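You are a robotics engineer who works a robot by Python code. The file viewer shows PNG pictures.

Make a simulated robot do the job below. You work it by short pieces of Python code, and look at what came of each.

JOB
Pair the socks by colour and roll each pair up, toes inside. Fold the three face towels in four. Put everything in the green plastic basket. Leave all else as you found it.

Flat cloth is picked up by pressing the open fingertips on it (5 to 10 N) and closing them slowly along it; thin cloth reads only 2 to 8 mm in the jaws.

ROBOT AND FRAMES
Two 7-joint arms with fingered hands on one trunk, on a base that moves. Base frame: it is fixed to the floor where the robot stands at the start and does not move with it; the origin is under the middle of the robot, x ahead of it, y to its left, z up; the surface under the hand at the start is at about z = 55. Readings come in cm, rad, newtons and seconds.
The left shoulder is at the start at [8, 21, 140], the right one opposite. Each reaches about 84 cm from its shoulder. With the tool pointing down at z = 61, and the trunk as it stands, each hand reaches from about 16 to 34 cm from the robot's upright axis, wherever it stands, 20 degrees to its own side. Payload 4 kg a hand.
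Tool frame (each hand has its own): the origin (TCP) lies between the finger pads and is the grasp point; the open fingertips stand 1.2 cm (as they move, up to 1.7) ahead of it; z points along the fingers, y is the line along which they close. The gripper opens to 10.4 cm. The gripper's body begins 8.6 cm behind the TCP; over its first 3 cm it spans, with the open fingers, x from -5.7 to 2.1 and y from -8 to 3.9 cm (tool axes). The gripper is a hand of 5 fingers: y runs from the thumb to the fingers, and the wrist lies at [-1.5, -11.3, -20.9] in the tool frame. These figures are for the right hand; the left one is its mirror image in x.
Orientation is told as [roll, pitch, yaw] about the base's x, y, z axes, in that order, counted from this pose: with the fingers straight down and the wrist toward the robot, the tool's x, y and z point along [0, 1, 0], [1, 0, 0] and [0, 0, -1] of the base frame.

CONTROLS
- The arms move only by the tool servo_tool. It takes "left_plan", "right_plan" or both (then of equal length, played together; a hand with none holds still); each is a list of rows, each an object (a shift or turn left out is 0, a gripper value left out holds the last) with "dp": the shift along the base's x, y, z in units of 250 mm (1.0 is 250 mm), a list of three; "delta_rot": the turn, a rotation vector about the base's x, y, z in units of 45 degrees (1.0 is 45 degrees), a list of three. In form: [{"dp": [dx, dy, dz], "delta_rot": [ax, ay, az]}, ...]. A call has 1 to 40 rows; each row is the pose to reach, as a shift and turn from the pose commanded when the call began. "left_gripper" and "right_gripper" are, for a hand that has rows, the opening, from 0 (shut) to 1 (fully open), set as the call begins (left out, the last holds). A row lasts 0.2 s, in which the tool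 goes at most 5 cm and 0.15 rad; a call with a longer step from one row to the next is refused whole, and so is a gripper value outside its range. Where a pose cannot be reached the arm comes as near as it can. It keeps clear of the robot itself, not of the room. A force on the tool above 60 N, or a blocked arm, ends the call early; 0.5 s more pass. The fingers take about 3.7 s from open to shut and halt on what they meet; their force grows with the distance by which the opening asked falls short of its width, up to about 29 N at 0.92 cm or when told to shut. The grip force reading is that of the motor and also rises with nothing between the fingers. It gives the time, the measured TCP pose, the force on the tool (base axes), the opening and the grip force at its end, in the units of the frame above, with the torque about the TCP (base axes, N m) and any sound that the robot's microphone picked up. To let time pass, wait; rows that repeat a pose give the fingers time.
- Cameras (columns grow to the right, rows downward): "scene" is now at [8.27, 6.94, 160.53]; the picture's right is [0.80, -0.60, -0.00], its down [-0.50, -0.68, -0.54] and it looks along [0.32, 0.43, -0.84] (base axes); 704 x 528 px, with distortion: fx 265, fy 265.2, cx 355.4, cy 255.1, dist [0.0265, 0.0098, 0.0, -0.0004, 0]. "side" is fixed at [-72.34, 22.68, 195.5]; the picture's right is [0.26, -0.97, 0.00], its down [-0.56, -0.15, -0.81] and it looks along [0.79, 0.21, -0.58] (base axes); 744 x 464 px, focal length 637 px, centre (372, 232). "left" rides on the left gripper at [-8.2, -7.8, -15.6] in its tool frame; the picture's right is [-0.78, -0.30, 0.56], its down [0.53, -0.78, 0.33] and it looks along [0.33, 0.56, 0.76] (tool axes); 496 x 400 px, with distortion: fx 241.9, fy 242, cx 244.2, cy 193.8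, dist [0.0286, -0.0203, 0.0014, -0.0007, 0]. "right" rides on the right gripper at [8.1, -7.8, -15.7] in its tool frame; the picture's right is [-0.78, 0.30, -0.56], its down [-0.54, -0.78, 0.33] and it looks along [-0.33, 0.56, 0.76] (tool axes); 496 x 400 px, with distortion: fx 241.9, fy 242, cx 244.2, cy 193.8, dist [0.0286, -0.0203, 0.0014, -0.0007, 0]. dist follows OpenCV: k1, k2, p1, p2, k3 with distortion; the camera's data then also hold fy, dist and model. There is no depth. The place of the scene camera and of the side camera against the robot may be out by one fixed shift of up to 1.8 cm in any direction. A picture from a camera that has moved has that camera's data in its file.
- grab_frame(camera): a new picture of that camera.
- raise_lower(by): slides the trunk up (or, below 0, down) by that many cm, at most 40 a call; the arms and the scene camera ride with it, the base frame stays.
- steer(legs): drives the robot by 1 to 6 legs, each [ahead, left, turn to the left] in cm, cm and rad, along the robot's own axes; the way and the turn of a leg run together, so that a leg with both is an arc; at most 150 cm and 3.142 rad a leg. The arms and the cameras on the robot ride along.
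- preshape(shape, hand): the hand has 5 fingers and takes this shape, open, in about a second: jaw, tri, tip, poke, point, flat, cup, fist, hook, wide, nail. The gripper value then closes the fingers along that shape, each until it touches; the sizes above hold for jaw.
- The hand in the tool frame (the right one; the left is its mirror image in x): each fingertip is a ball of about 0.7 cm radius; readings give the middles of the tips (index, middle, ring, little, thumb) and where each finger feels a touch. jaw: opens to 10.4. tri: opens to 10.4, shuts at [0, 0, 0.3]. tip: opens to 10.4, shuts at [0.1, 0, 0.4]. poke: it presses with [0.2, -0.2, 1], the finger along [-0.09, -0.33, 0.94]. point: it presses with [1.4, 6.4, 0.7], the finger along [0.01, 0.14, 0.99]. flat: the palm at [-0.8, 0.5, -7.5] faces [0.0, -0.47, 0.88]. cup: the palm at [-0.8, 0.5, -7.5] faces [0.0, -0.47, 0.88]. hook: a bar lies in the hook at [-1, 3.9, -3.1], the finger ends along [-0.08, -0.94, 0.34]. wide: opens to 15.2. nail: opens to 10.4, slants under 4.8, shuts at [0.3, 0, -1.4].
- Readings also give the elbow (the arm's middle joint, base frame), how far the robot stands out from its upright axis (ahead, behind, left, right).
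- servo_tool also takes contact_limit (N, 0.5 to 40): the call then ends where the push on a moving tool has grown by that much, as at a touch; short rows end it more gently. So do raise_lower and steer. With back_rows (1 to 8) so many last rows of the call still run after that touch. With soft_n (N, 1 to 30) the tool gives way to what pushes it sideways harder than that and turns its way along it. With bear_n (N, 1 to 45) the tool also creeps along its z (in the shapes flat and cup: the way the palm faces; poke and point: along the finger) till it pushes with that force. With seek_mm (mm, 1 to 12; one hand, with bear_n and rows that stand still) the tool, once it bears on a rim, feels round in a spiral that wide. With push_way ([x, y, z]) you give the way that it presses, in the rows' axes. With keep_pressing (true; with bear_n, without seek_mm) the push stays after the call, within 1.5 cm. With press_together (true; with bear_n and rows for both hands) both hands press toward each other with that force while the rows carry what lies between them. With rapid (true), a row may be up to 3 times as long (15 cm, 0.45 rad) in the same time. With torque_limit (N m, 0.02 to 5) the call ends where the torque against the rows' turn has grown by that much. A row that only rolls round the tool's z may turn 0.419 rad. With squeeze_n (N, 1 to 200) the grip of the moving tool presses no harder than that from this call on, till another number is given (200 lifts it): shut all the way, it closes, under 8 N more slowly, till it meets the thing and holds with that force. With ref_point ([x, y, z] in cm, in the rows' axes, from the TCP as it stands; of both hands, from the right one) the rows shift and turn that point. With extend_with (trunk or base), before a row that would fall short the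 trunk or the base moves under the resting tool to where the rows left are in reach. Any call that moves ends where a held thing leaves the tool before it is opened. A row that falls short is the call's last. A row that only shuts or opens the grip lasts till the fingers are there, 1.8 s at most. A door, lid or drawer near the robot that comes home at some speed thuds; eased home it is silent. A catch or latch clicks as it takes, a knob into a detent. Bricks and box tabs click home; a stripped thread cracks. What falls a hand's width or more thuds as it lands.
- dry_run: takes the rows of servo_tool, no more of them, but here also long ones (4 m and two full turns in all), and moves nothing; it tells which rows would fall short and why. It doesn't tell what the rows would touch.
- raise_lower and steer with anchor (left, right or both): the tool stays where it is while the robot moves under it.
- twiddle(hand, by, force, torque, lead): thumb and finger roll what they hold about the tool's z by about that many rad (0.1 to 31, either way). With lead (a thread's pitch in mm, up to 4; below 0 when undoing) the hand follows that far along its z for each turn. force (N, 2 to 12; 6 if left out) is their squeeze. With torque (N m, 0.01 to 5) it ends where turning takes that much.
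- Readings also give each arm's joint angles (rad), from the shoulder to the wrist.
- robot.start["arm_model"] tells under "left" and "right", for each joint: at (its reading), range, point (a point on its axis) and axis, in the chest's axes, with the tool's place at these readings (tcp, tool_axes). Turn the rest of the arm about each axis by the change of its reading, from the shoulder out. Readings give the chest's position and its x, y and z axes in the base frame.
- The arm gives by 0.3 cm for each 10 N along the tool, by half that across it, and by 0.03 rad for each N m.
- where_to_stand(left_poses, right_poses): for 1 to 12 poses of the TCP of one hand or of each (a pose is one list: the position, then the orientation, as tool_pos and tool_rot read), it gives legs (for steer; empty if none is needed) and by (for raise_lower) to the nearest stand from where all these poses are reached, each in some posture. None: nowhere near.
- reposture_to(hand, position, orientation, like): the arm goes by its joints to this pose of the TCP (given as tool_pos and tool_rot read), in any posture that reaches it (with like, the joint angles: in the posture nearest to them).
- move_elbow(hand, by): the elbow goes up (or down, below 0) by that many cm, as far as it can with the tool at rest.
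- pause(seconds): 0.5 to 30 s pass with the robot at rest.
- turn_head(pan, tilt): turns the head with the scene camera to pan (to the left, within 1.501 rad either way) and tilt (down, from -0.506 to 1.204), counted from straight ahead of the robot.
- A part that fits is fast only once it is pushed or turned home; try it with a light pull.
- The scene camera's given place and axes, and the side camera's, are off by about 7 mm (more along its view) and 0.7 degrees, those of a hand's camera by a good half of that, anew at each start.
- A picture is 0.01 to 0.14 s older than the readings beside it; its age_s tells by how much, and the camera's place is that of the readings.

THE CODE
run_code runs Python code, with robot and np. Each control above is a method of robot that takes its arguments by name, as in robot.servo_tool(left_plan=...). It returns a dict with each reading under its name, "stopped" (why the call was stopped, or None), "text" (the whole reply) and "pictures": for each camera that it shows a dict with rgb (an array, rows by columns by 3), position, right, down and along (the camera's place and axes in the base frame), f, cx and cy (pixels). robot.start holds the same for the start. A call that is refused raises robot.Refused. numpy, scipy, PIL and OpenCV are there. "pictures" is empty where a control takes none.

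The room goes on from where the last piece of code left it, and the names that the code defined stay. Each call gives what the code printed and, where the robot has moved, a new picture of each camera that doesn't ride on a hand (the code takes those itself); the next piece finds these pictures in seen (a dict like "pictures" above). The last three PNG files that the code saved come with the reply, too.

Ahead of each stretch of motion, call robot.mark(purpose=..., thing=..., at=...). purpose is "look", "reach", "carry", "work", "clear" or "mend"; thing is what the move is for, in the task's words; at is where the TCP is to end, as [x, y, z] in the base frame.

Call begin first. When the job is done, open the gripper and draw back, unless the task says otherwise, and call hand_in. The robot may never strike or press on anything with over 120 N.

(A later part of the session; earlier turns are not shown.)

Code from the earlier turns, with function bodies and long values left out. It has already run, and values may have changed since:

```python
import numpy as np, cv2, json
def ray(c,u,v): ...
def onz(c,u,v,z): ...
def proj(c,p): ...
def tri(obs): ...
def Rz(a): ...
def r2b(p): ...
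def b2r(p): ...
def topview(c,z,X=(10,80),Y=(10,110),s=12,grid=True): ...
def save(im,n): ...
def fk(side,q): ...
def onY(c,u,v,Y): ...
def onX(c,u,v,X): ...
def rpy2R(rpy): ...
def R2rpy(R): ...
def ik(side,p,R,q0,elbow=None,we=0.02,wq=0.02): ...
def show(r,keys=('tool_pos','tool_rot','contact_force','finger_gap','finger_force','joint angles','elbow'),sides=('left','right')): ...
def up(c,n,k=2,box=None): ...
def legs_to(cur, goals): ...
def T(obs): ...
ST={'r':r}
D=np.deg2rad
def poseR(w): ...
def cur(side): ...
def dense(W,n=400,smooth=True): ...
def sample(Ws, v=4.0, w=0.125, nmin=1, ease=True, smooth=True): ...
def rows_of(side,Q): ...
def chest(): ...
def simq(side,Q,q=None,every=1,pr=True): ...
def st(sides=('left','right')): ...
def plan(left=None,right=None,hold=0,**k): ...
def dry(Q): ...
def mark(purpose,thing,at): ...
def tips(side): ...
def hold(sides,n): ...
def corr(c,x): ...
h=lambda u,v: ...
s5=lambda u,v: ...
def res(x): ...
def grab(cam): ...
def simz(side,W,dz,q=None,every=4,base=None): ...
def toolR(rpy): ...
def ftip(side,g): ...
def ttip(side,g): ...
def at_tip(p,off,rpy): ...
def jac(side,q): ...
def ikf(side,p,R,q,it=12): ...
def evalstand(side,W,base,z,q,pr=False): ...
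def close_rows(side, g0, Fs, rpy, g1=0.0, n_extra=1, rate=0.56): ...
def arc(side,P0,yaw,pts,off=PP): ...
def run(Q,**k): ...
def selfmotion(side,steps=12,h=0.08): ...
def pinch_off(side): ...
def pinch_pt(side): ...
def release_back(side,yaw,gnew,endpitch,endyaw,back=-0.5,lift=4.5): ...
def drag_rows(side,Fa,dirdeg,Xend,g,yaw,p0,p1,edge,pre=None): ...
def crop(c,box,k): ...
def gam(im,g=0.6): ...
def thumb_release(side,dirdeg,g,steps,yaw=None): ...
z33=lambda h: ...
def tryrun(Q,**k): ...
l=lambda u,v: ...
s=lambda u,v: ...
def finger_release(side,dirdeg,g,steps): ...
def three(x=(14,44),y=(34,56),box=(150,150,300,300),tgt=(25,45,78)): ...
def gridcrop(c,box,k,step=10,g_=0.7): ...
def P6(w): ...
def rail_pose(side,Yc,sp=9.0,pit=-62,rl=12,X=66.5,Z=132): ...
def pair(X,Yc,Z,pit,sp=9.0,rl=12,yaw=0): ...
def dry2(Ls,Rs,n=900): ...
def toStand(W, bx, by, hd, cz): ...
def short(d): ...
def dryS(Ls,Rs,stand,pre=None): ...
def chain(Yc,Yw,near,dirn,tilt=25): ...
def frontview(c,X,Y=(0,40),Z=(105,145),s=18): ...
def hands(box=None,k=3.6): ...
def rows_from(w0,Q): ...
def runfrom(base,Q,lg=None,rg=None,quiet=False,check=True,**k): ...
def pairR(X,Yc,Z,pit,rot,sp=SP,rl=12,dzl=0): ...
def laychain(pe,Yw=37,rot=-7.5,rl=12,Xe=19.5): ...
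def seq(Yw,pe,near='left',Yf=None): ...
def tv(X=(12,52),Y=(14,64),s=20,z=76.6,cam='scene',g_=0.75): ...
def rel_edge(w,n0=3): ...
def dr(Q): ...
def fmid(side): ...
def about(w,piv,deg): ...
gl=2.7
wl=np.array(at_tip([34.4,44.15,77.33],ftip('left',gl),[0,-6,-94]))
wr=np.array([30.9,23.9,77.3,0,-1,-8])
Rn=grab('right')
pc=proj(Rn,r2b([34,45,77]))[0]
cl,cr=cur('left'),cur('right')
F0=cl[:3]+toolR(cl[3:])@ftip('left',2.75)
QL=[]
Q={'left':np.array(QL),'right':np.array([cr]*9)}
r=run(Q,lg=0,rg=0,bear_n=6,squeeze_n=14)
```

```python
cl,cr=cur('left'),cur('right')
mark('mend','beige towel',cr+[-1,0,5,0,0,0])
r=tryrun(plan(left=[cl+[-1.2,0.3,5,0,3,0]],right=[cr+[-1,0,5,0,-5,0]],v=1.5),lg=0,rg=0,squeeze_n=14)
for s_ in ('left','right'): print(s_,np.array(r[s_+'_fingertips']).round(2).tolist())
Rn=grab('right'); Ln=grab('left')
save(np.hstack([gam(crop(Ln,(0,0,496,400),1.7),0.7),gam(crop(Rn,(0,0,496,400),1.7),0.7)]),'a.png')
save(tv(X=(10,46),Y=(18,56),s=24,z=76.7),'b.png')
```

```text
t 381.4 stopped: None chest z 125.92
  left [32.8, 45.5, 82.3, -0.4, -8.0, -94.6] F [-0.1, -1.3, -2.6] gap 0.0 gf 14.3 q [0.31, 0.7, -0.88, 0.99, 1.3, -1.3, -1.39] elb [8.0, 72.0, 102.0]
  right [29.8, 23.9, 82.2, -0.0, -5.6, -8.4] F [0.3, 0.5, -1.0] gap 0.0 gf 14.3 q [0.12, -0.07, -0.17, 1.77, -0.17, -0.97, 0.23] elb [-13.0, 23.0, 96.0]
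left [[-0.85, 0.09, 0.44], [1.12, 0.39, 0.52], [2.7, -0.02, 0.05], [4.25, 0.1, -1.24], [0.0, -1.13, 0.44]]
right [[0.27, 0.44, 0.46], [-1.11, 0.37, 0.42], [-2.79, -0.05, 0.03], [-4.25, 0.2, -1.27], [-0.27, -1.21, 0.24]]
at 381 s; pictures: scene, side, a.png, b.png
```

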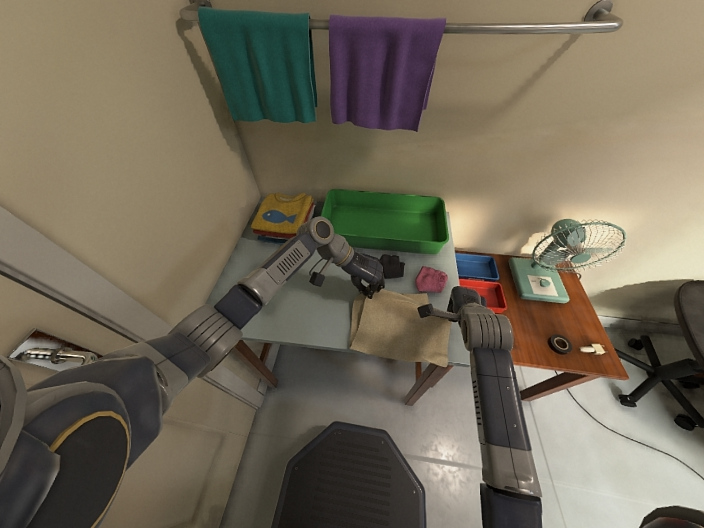

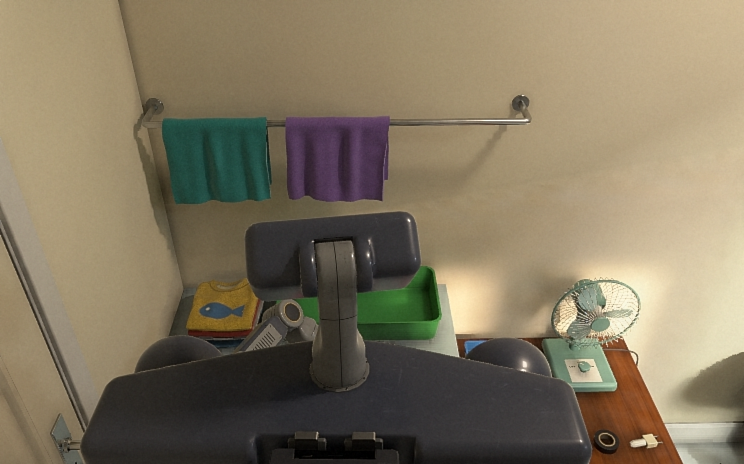

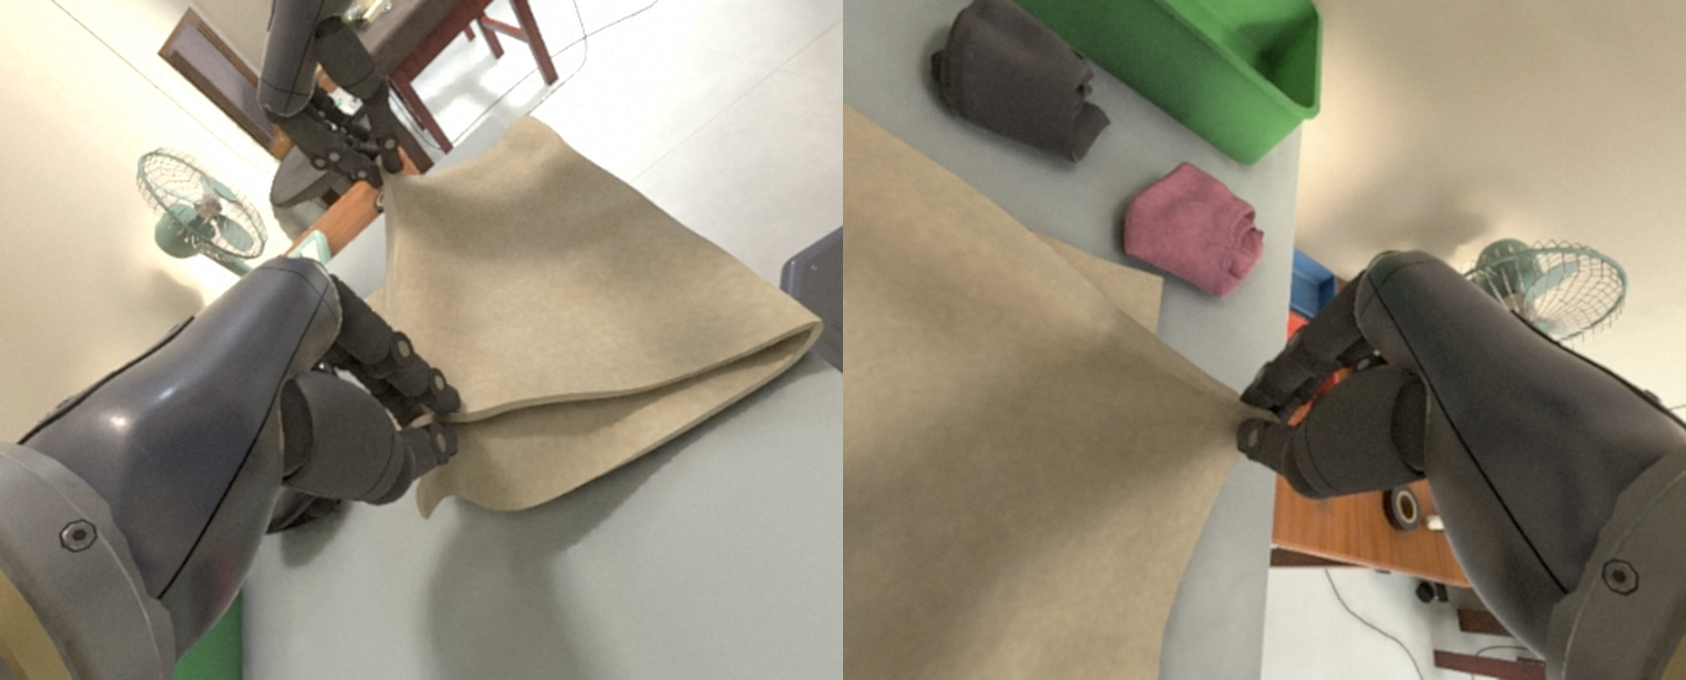

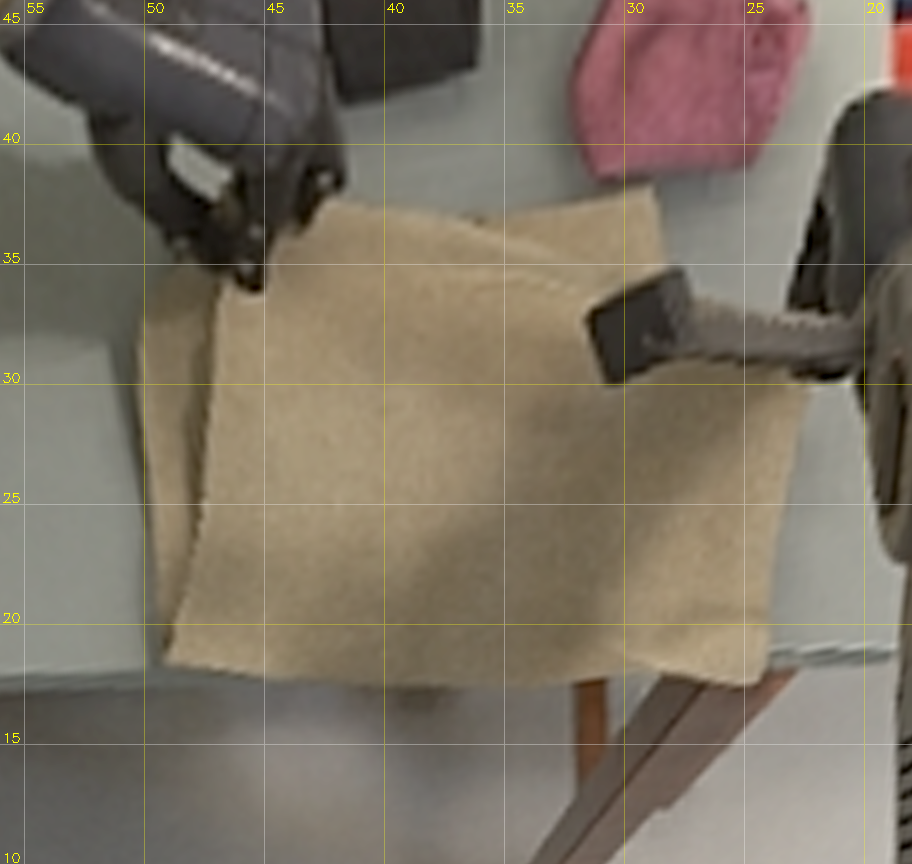

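```python
cl,cr=cur('left'),cur('right')
wr=np.array([31.6,30.6,77.45,0,-1,0]); wl=np.array([32.6,46.0,80.0,0,-8,-92])
mark('mend','beige towel',wr)
r=tryrun(plan(left=[(cl+wl)/2,wl],right=[wr+[-0.5,-1.5,2.8,0,0,-3],wr],v=1.8),lg=0,rg=0,squeeze_n=14)
cl=cur('left')
Q={'left':np.array([cl+[0,dy,-0.1*dy,0,0,0] for dy in (0.4,0.9,1.4,1.9,2.4,2.9,3.4,3.8,4.0)])}
mark('mend','beige towel',Q['left'][-1])
r=run(Q,lg=0,squeeze_n=6); st(['right'])
for s_ in ('left','right'): print(s_,np.array(r[s_+'_fingertips']).round(2).tolist())
Rn=grab('right'); Ln=grab('left')
save(np.hstack([gam(crop(Ln,(0,0,496,400),1.7),0.7),gam(crop(Rn,(0,0,496,400),1.7),0.7)]),'a.png')
save(tv(X=(10,46),Y=(18,56),s=24,z=76.7),'b.png'); save(hands(),'c.png')
```

```text
t 383.3 stopped: None chest z 125.93
  left [32.5, 46.0, 80.0, 0.2, -7.9, -91.6] F [1.6, -2.0, -1.1] gap 0.0 gf 13.9 q [0.33, 0.65, -0.88, 0.98, 1.26, -1.24, -1.41] elb [7.0, 72.0, 101.0]
  right [31.6, 30.5, 77.9, -0.1, -1.2, -0.1] F [-2.9, -2.8, 10.4] gap 0.0 gf 13.7 q [0.03, 0.05, -0.25, 1.54, -0.16, -0.95, 0.27] elb [-9.0, 22.0, 96.0]
t 385.4 stopped: None chest z 125.92
  left [32.5, 50.0, 79.6, 0.2, -8.0, -91.6] F [-0.9, -4.9, -2.4] gap 0.0 gf 5.7 q [0.42, 0.63, -0.87, 0.99, 1.26, -1.3, -1.49] elb [6.0, 73.0, 101.0]
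t 385.4 stopped: None chest z 125.92
  right [31.7, 30.7, 77.8, 0.2, -1.4, 0.3] F [-1.0, 1.0, 9.2] gap 0.0 gf 13.7 q [0.03, 0.05, -0.25, 1.54, -0.15, -0.94, 0.27] elb [-9.0, 22.0, 96.0]
left [[-0.59, 0.15, 0.38], [1.13, 0.35, 0.52], [2.7, -0.02, 0.05], [4.25, 0.1, -1.24], [0.09, -1.08, 0.39]]
right [[0.27, 0.44, 0.46], [-1.08, 0.33, 0.39], [-2.79, -0.05, 0.03], [-4.25, 0.2, -1.27], [-0.23, -1.23, 0.32]]
at 386 s; pictures: scene, side, a.png, b.png, c.png
```

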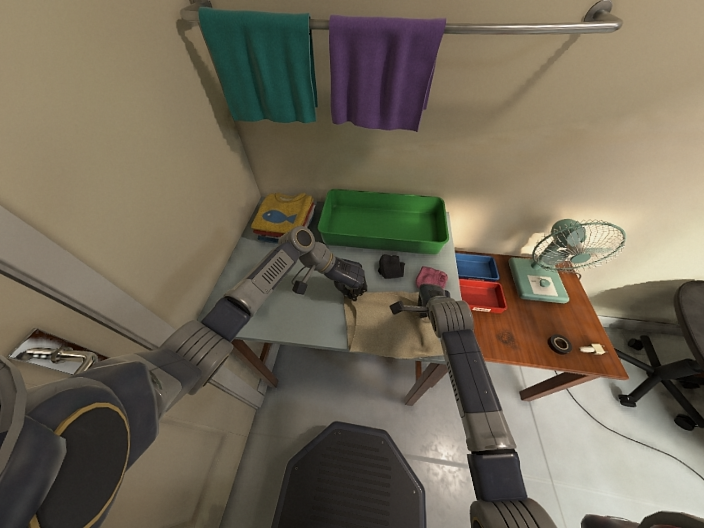

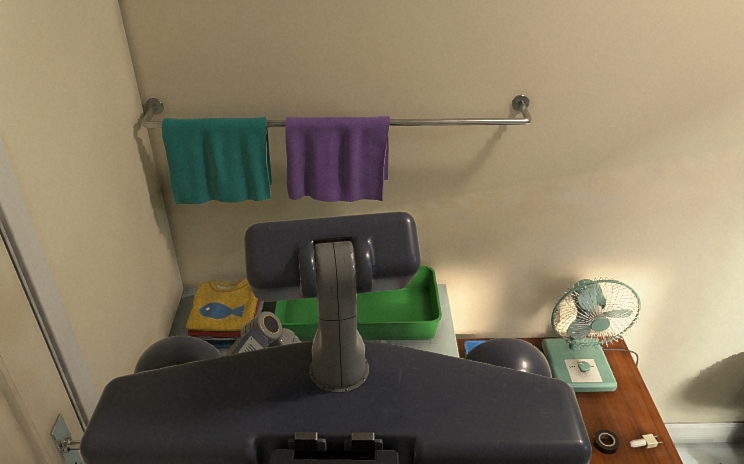

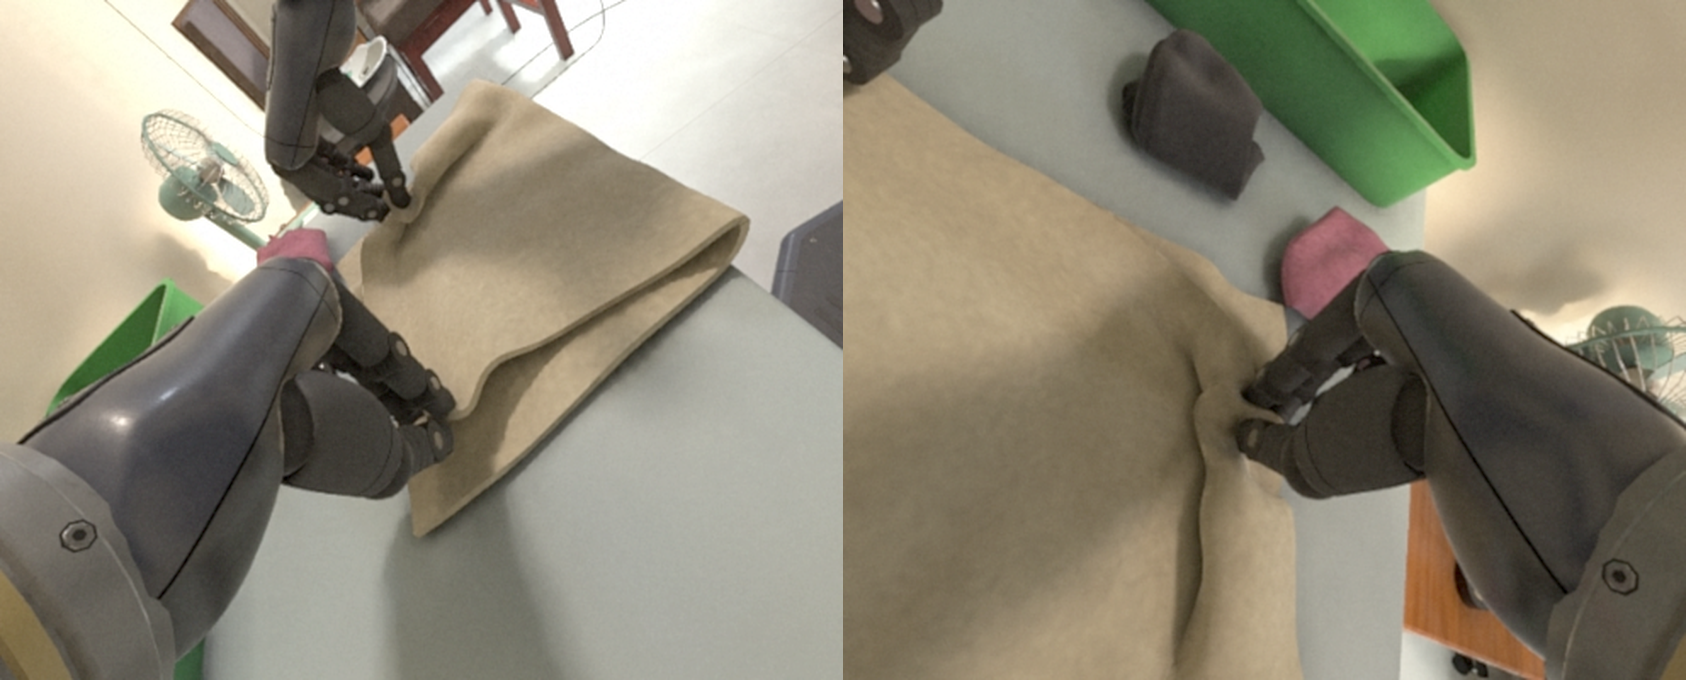

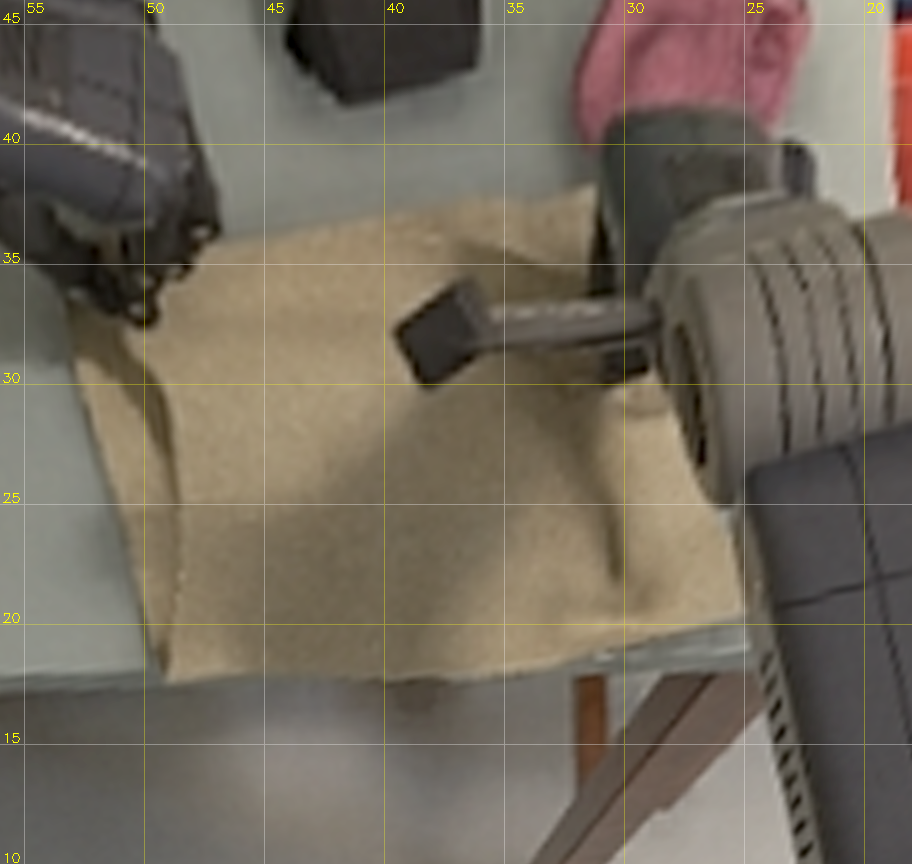

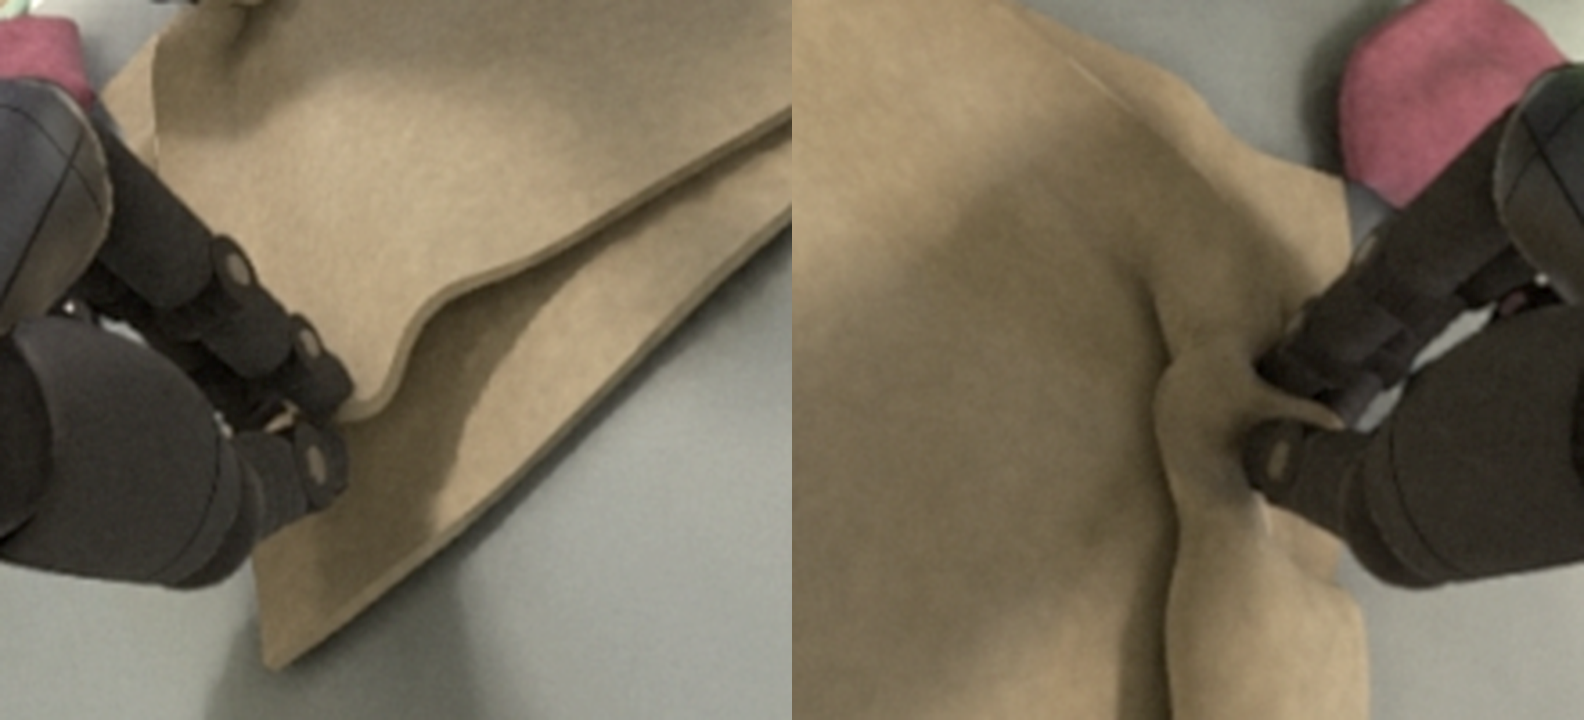

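```python
print('BL',b2r(onz(Ln,170+277/3.6,130+668/3.6,76.5)),'edge',b2r(onz(Ln,170+790/3.6,130+205/3.6,76.5)),b2r(onz(Ln,170+500/3.6,130+480/3.6,76.5)))
print('BR',b2r(onz(Rn,106+(1345-792)/3.6,130+180/3.6,76.5)))
save(np.hstack([tv(X=(12,46),Y=(18,58),cam='left',s=20,z=76.6),tv(X=(12,46),Y=(18,58),cam='right',s=20,z=76.6)]),'a.png')
```

```text
BL [36.31309571 53.71768057 76.5       ] edge [22.12601898 50.12481126 76.5       ] [29.84497298 52.32445476 76.5       ]
BR [38.8305915  30.56337895 76.5       ]
at 386 s; pictures: a.png
```

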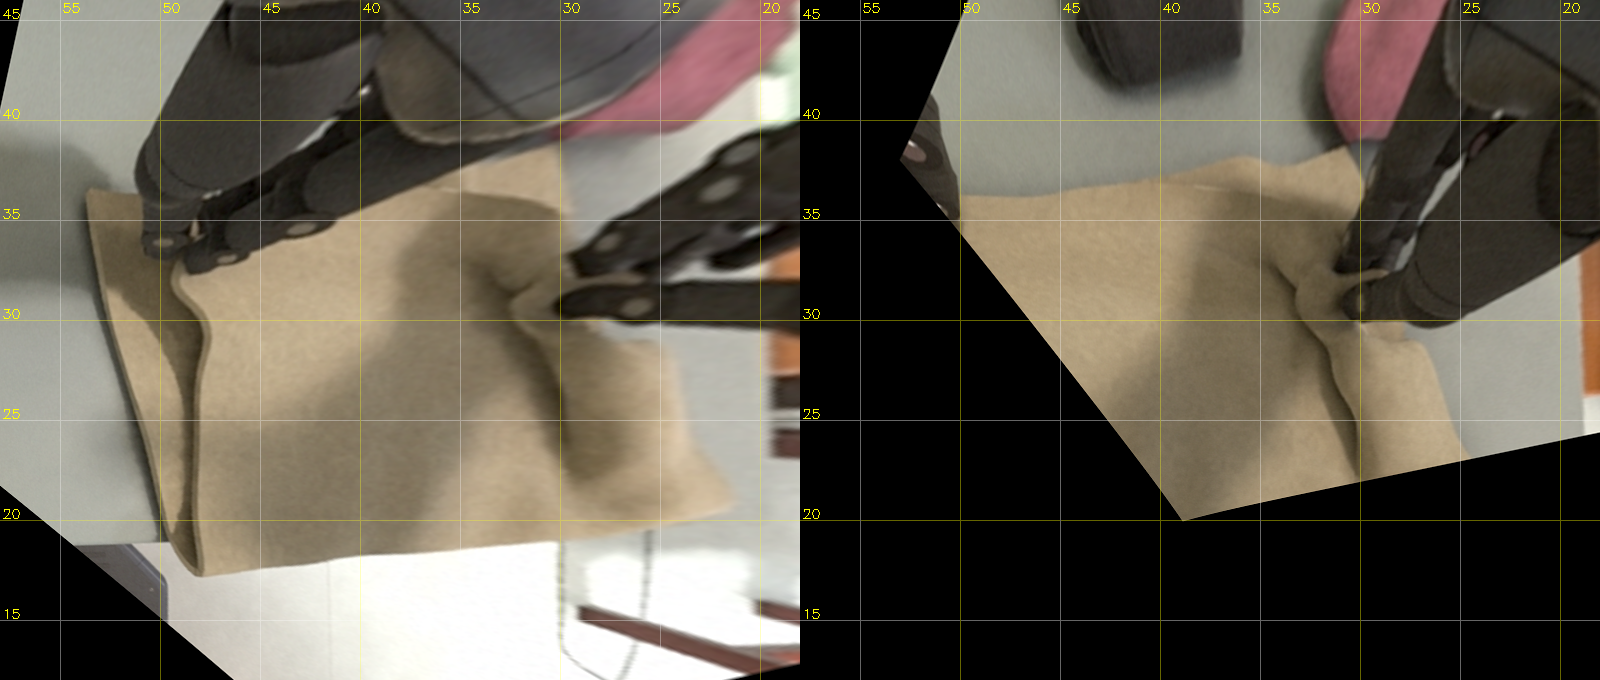

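```python
cl,cr=cur('left'),cur('right')
wl=np.array([27.6,48.8,89.8,20,-10,-82]); wr=np.array([29.3,28.7,88.3,0,-24,9])
mark('mend','beige towel',wr)
Q=plan(left=[[31.5,49.5,83.5,7,-9,-88],wl],right=[[31.2,30.0,81.8,0,-8,3],wr],v=2.0)
r=tryrun(Q,lg=0,rg=0,squeeze_n=14)
for s_ in ('left','right'): print(s_,np.array(r[s_+'_fingertips']).round(2).tolist())
Rn=grab('right'); Ln=grab('left')
save(np.hstack([gam(crop(Ln,(0,0,496,400),1.7),0.7),gam(crop(Rn,(0,0,496,400),1.7),0.7)]),'a.png')
save(tv(X=(10,46),Y=(18,58),s=24,z=76.6),'b.png')
save(np.hstack([tv(X=(12,46),Y=(18,58),cam='left',s=20,z=76.6),tv(X=(12,46),Y=(18,58),cam='right',s=20,z=76.6)]),'c.png')
```

```text
t 387.5 stopped: None chest z 125.92
  left [27.7, 48.8, 89.9, 19.9, -9.7, -82.2] F [0.3, -1.7, -0.8] gap 0.0 gf 13.9 q [0.78, 0.18, -0.97, 1.8, 0.8, -1.29, -1.27] elb [-7.0, 69.0, 96.0]
  right [29.2, 28.6, 87.9, 0.2, -23.5, 8.7] F [0.5, -1.5, -0.4] gap 0.0 gf 14.0 q [0.06, -0.26, -0.1, 1.94, 0.16, -0.63, -0.21] elb [-19.0, 23.0, 98.0]
left [[-0.62, 0.1, 0.31], [1.06, 0.15, 0.39], [2.7, -0.02, 0.05], [4.25, 0.1, -1.24], [0.21, -0.8, 0.28]]
right [[0.27, 0.44, 0.46], [-1.19, 0.33, 0.52], [-2.79, -0.05, 0.03], [-4.25, 0.2, -1.27], [-0.23, -1.23, 0.32]]
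at 388 s; pictures: scene, side, a.png, b.png, c.png
```

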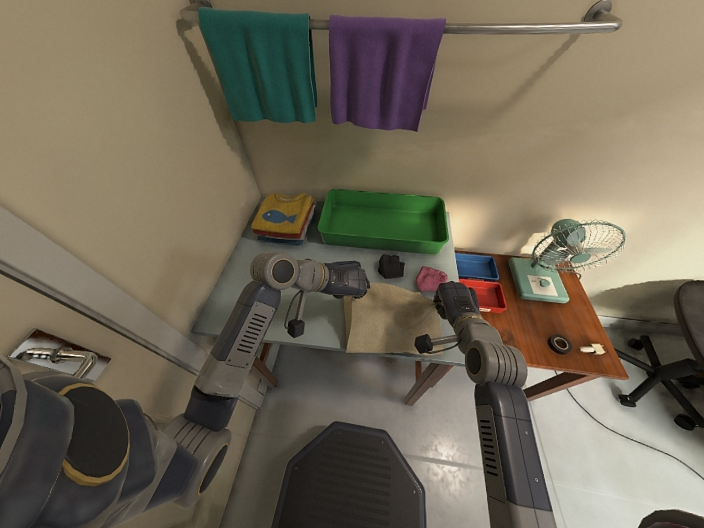

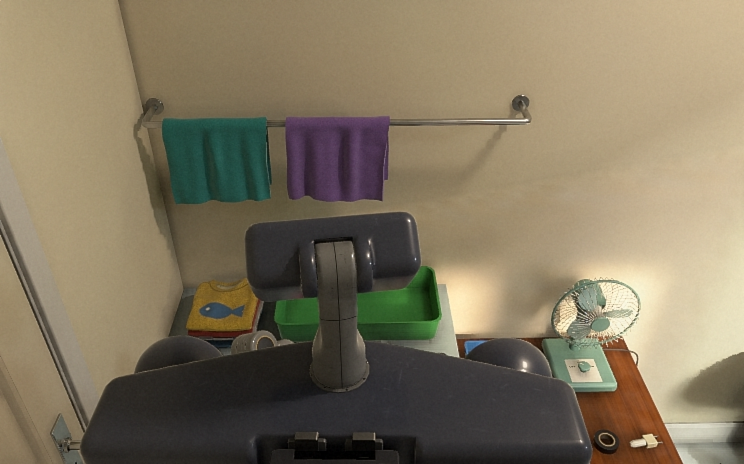

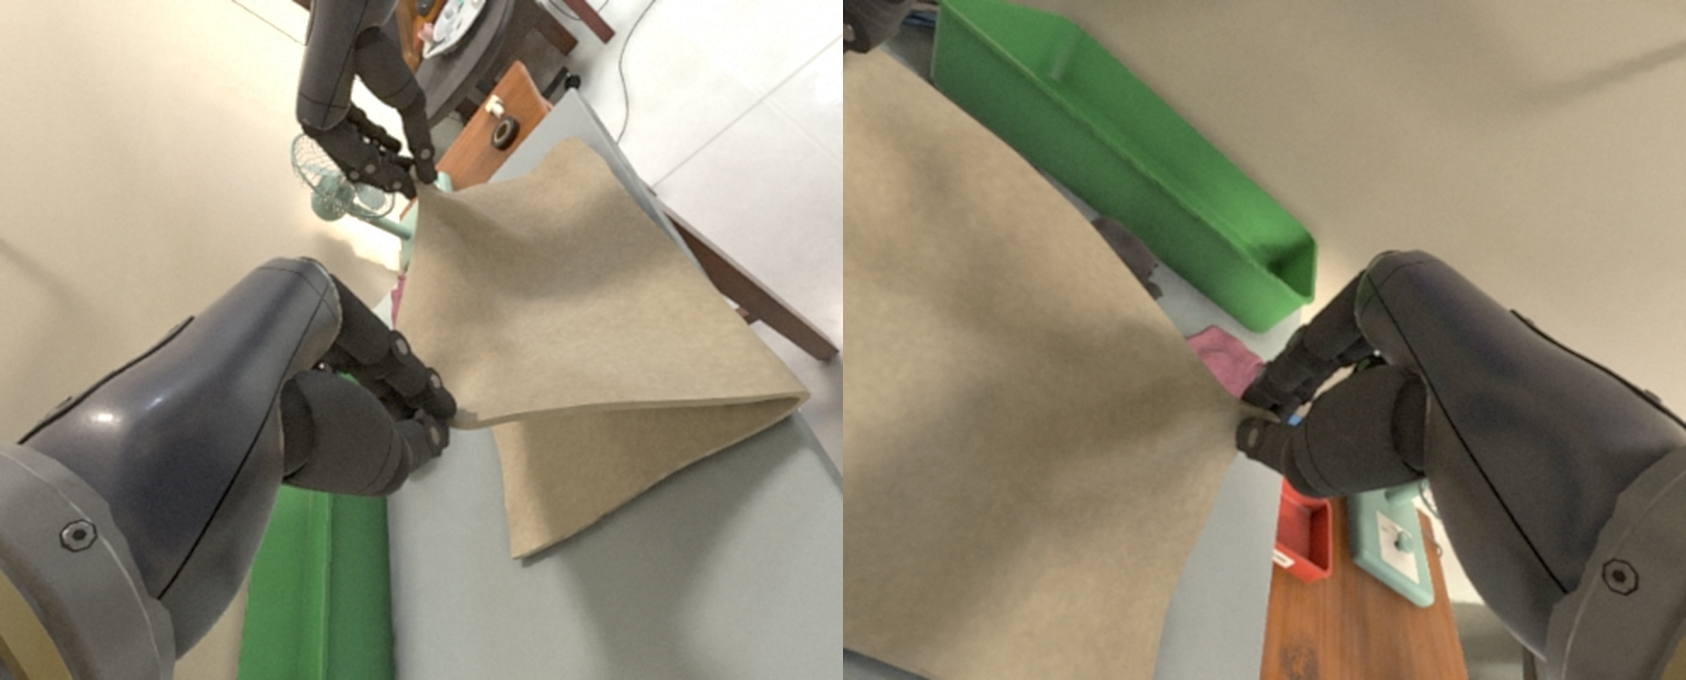

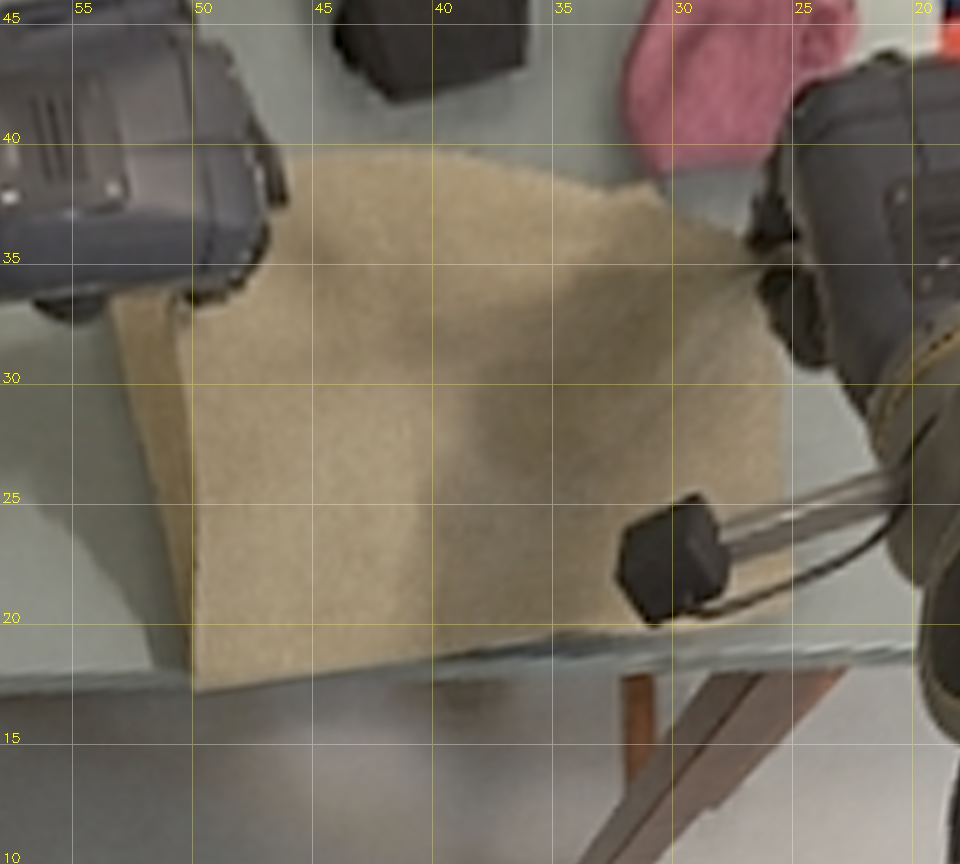

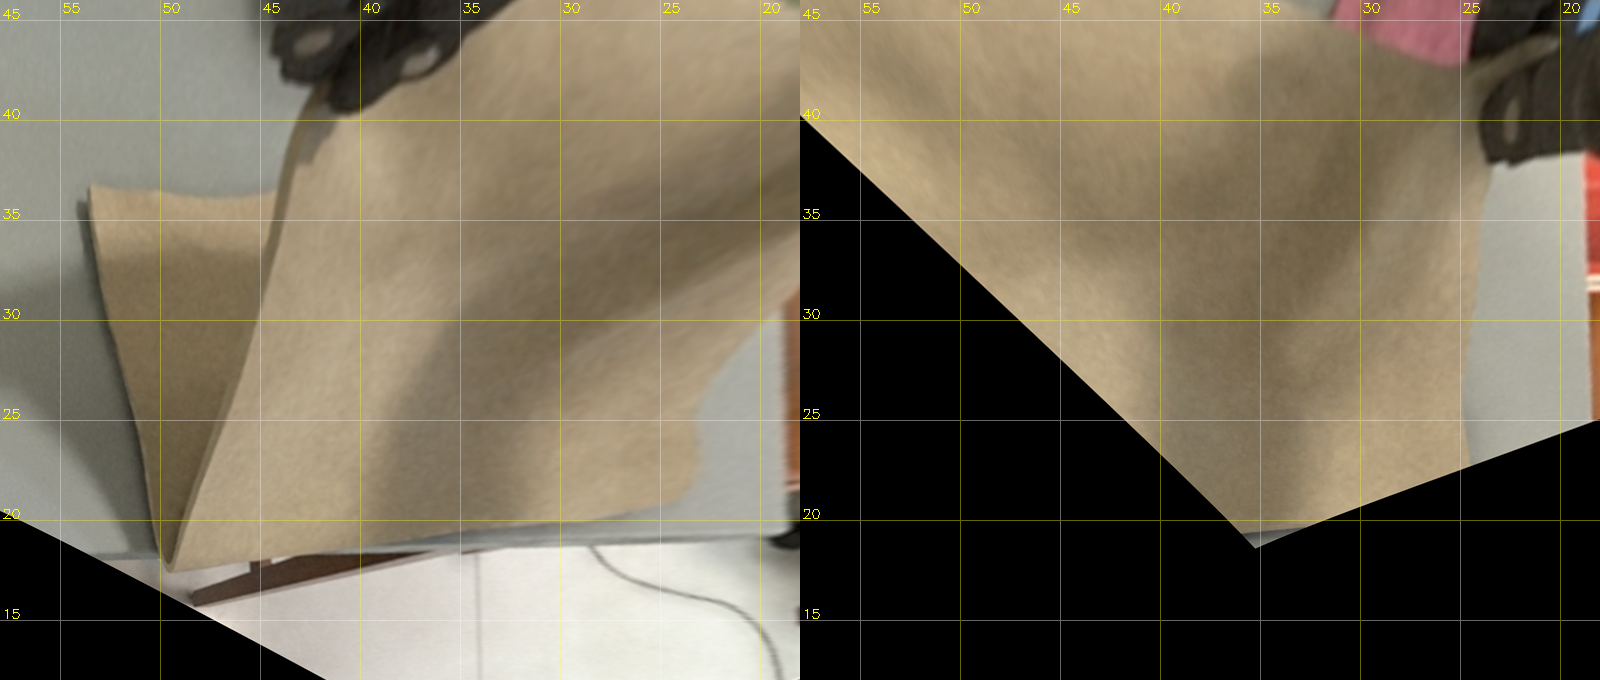

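```python
wl=np.array([34.6,51.4,78.0,0,-6,-81]); wr=np.array([33.0,30.4,77.95,0,-4,9])
mark('work','beige towel',wr)
Q=plan(left=[[31.1,50.1,86.2,14,-9,-81],[33.6,51.0,81.6,6,-7,-81],wl],right=[[31.2,29.4,84.8,0,-17,9],[32.6,30.1,81.0,0,-9,9],wr],v=1.7)
r=tryrun(Q,lg=0,rg=0,squeeze_n=14)
Rn=grab('right'); Ln=grab('left')
save(np.hstack([gam(crop(Ln,(0,0,496,400),1.7),0.7),gam(crop(Rn,(0,0,496,400),1.7),0.7)]),'a.png')
save(tv(X=(10,46),Y=(18,58),s=24,z=76.8),'b.png')
save(np.hstack([tv(X=(12,46),Y=(18,58),cam='left',s=20,z=76.8),tv(X=(12,46),Y=(18,58),cam='right',s=20,z=76.8)]),'c.png')
```

```text
t 390.0 stopped: None chest z 125.84
  left [34.6, 51.5, 78.1, 0.3, -6.0, -80.8] F [0.3, -0.8, 0.4] gap 0.0 gf 13.9 q [0.45, 0.61, -0.88, 0.98, 1.2, -1.17, -1.37] elb [5.0, 73.0, 100.0]
  right [33.1, 30.6, 78.4, 0.0, -4.7, 9.0] F [-0.7, 0.5, 6.8] gap 0.0 gf 13.9 q [0.03, 0.06, -0.18, 1.53, 0.02, -0.86, -0.02] elb [-9.0, 23.0, 96.0]
at 390 s; pictures: scene, side, a.png, b.png, c.png
```

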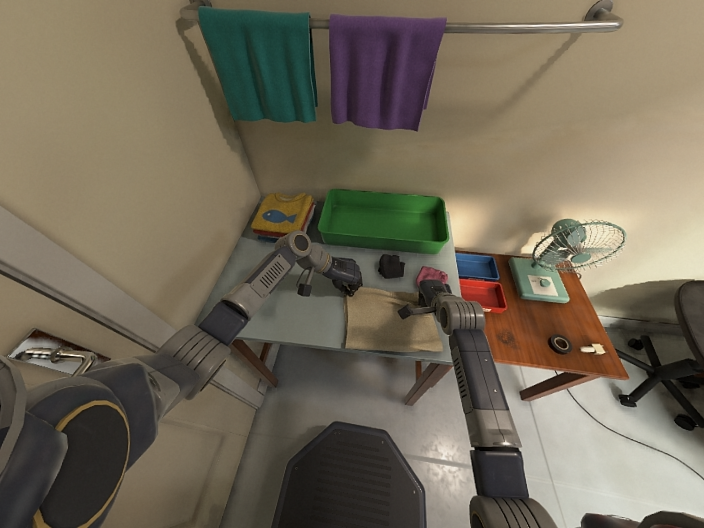

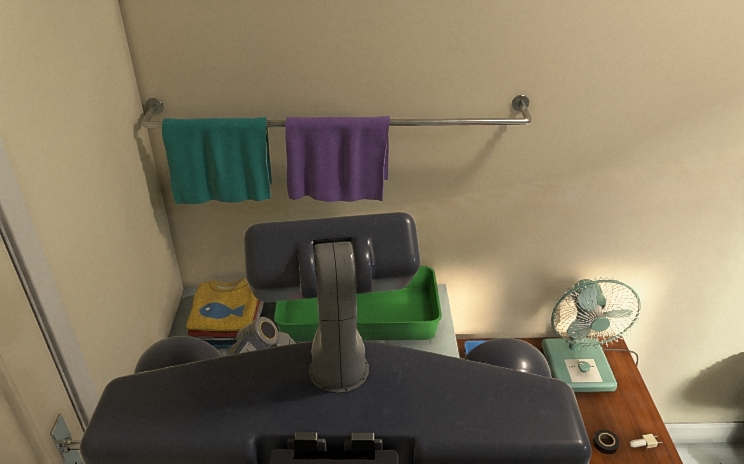

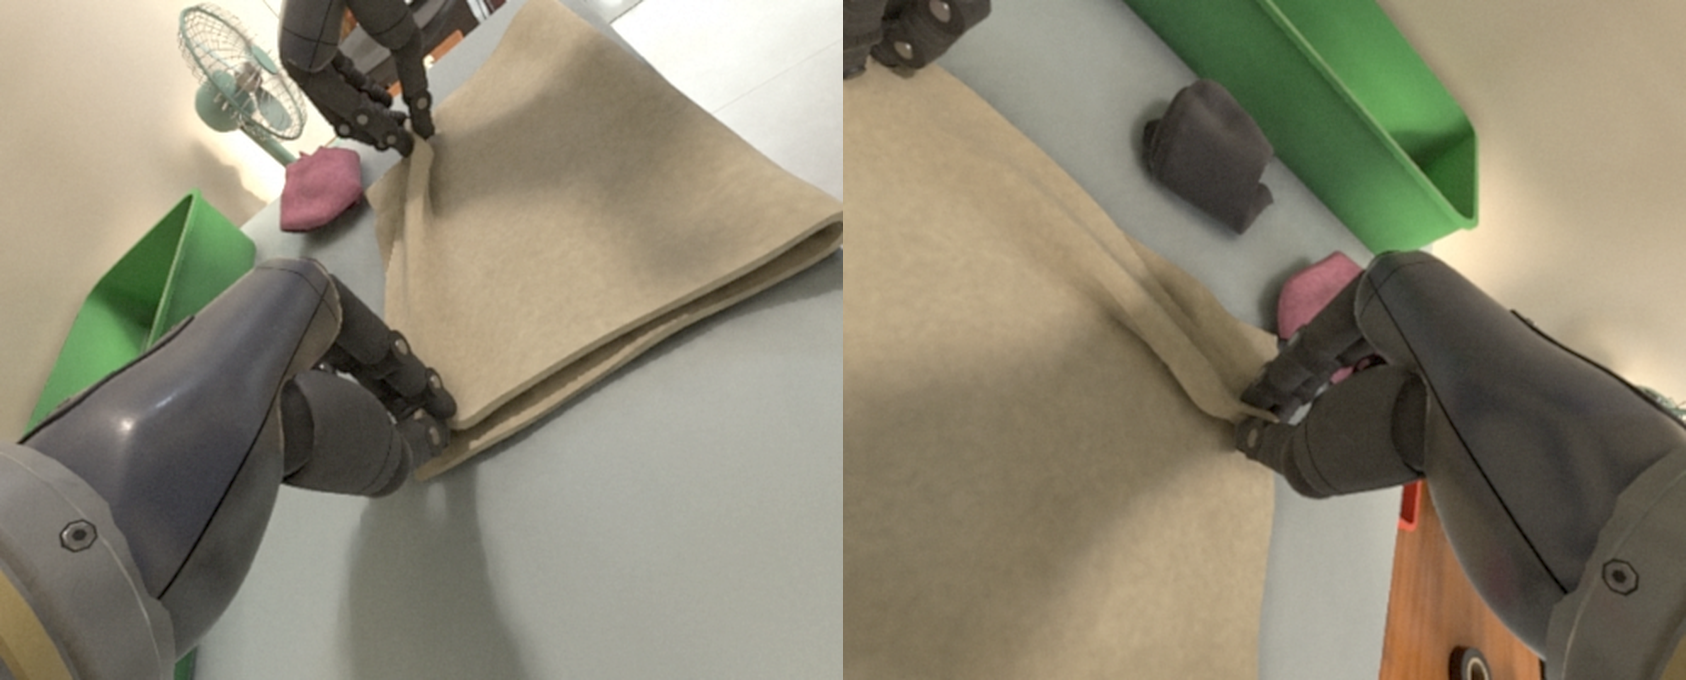

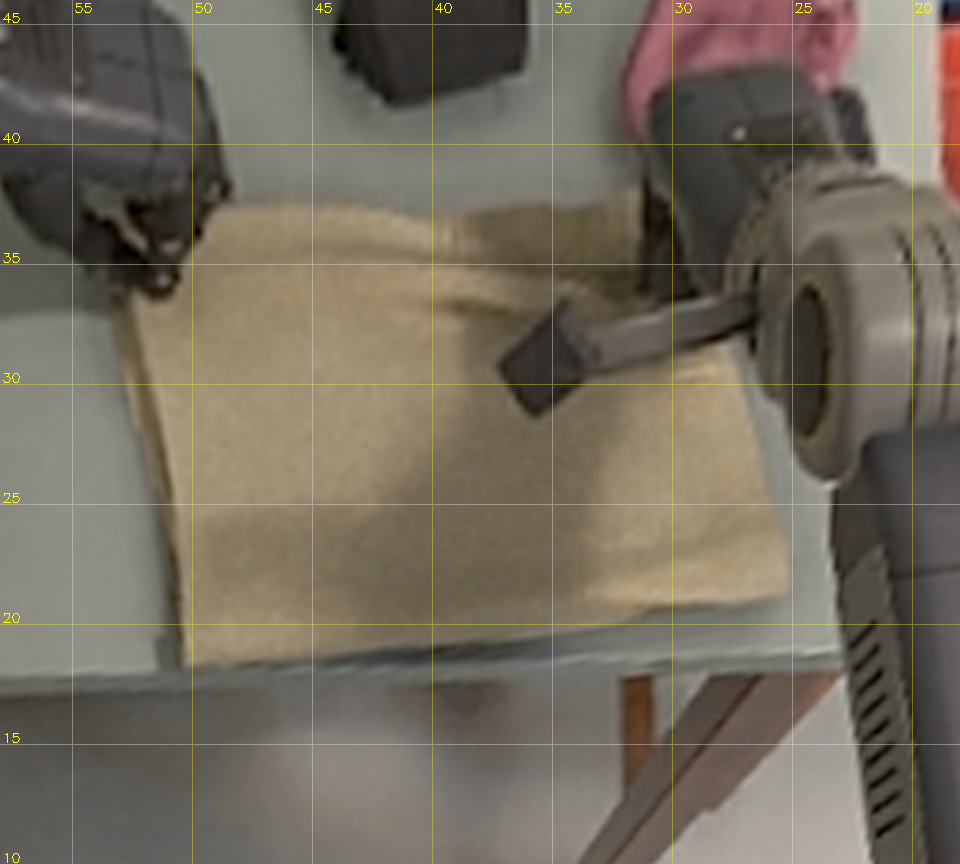

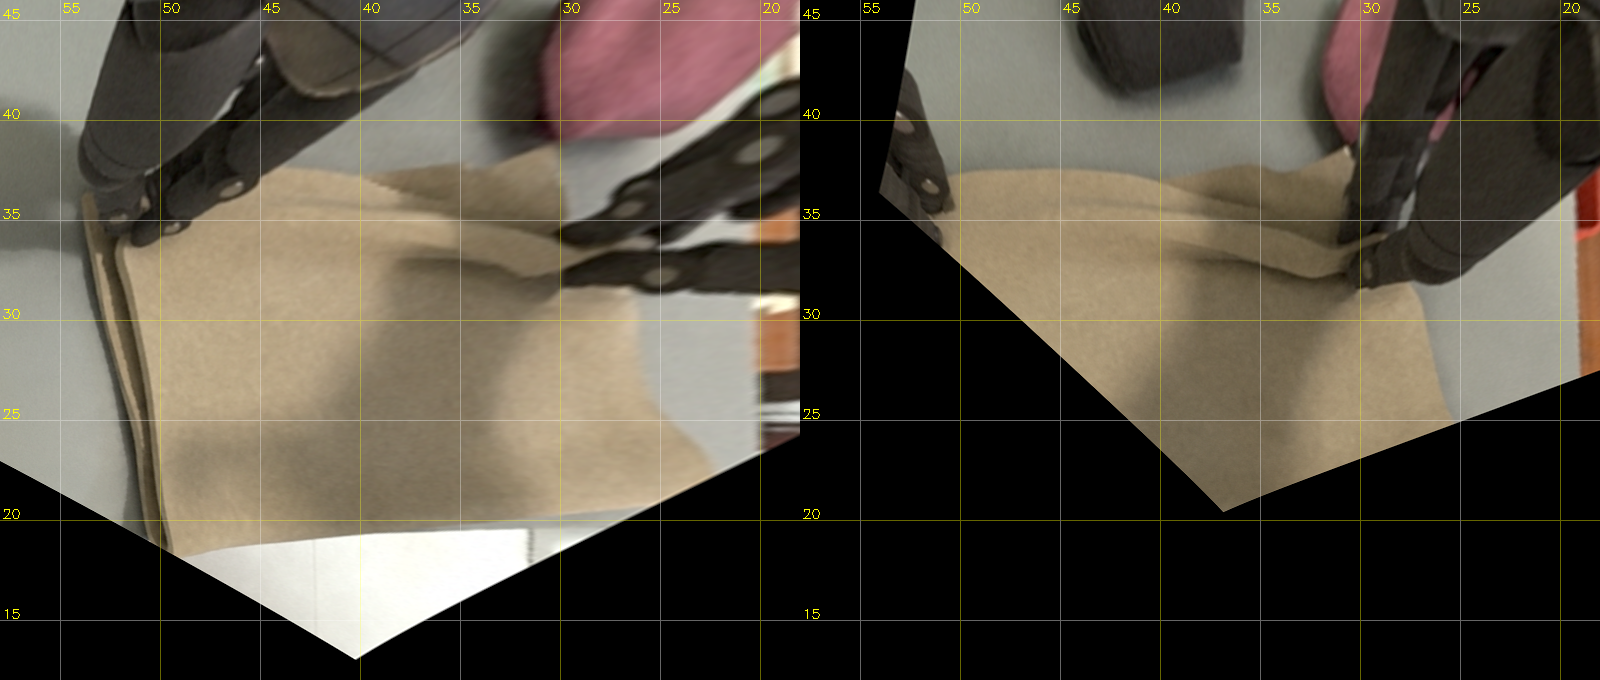

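```python
cl,cr=cur('left'),cur('right')
u9=np.array([np.cos(D(9)),np.sin(D(9)),0]); 
T0=cr[:3]+toolR(cr[3:])@np.array(ST['r']['right_fingertips'])[4]
QR=[]; QL=[]
F0=cl[:3]+toolR(cl[3:])@fmid('left')
for i,(g_,h_) in enumerate([(0.3,0.15),(0.85,0.2),(1.4,0.2),(1.95,0.2),(2.5,0.25),(3.05,0.5),(3.6,1.3),(4.1,2.6)]):
    QR.append(at_tip(T0+[0,0,h_]+u9*(-0.3 if i>5 else 0),ttip('right',min(g_,3.0)),[0,-3,9]))
    f=ftip('left',g_); f[1]=max(g_/2+0.2,0.15)
    QL.append(at_tip(F0+[0,0,[0,0,0,0.1,0.4,1.0,1.9,3.0][i]],f,[0,-3,-81]))
hl=[22.9,38.4,83,0,0,-79]; hr=[34.0,40.6,83,0,0,101]
Q2=sample({'left':[QL[-1],[25,47.5,83.5,0,0,-80],hl],'right':[QR[-1],[33.5,32.5,84,0,-1,62],hr]},v=3.2,w=0.14)
mark('clear','beige towel',QR[-1])
r=tryrun({'left':np.array(QL),'right':np.array(QR)},lg=4.4,rg=4.4,quiet=True)
save(tv(X=(10,46),Y=(18,58),s=24,z=76.8),'a.png')
save(np.hstack([tv(X=(12,46),Y=(18,58),cam='left',s=20,z=76.8),tv(X=(12,46),Y=(18,58),cam='right',s=20,z=76.8)]),'c.png')
```

```text
at 392 s; pictures: scene, side, a.png, c.png
```

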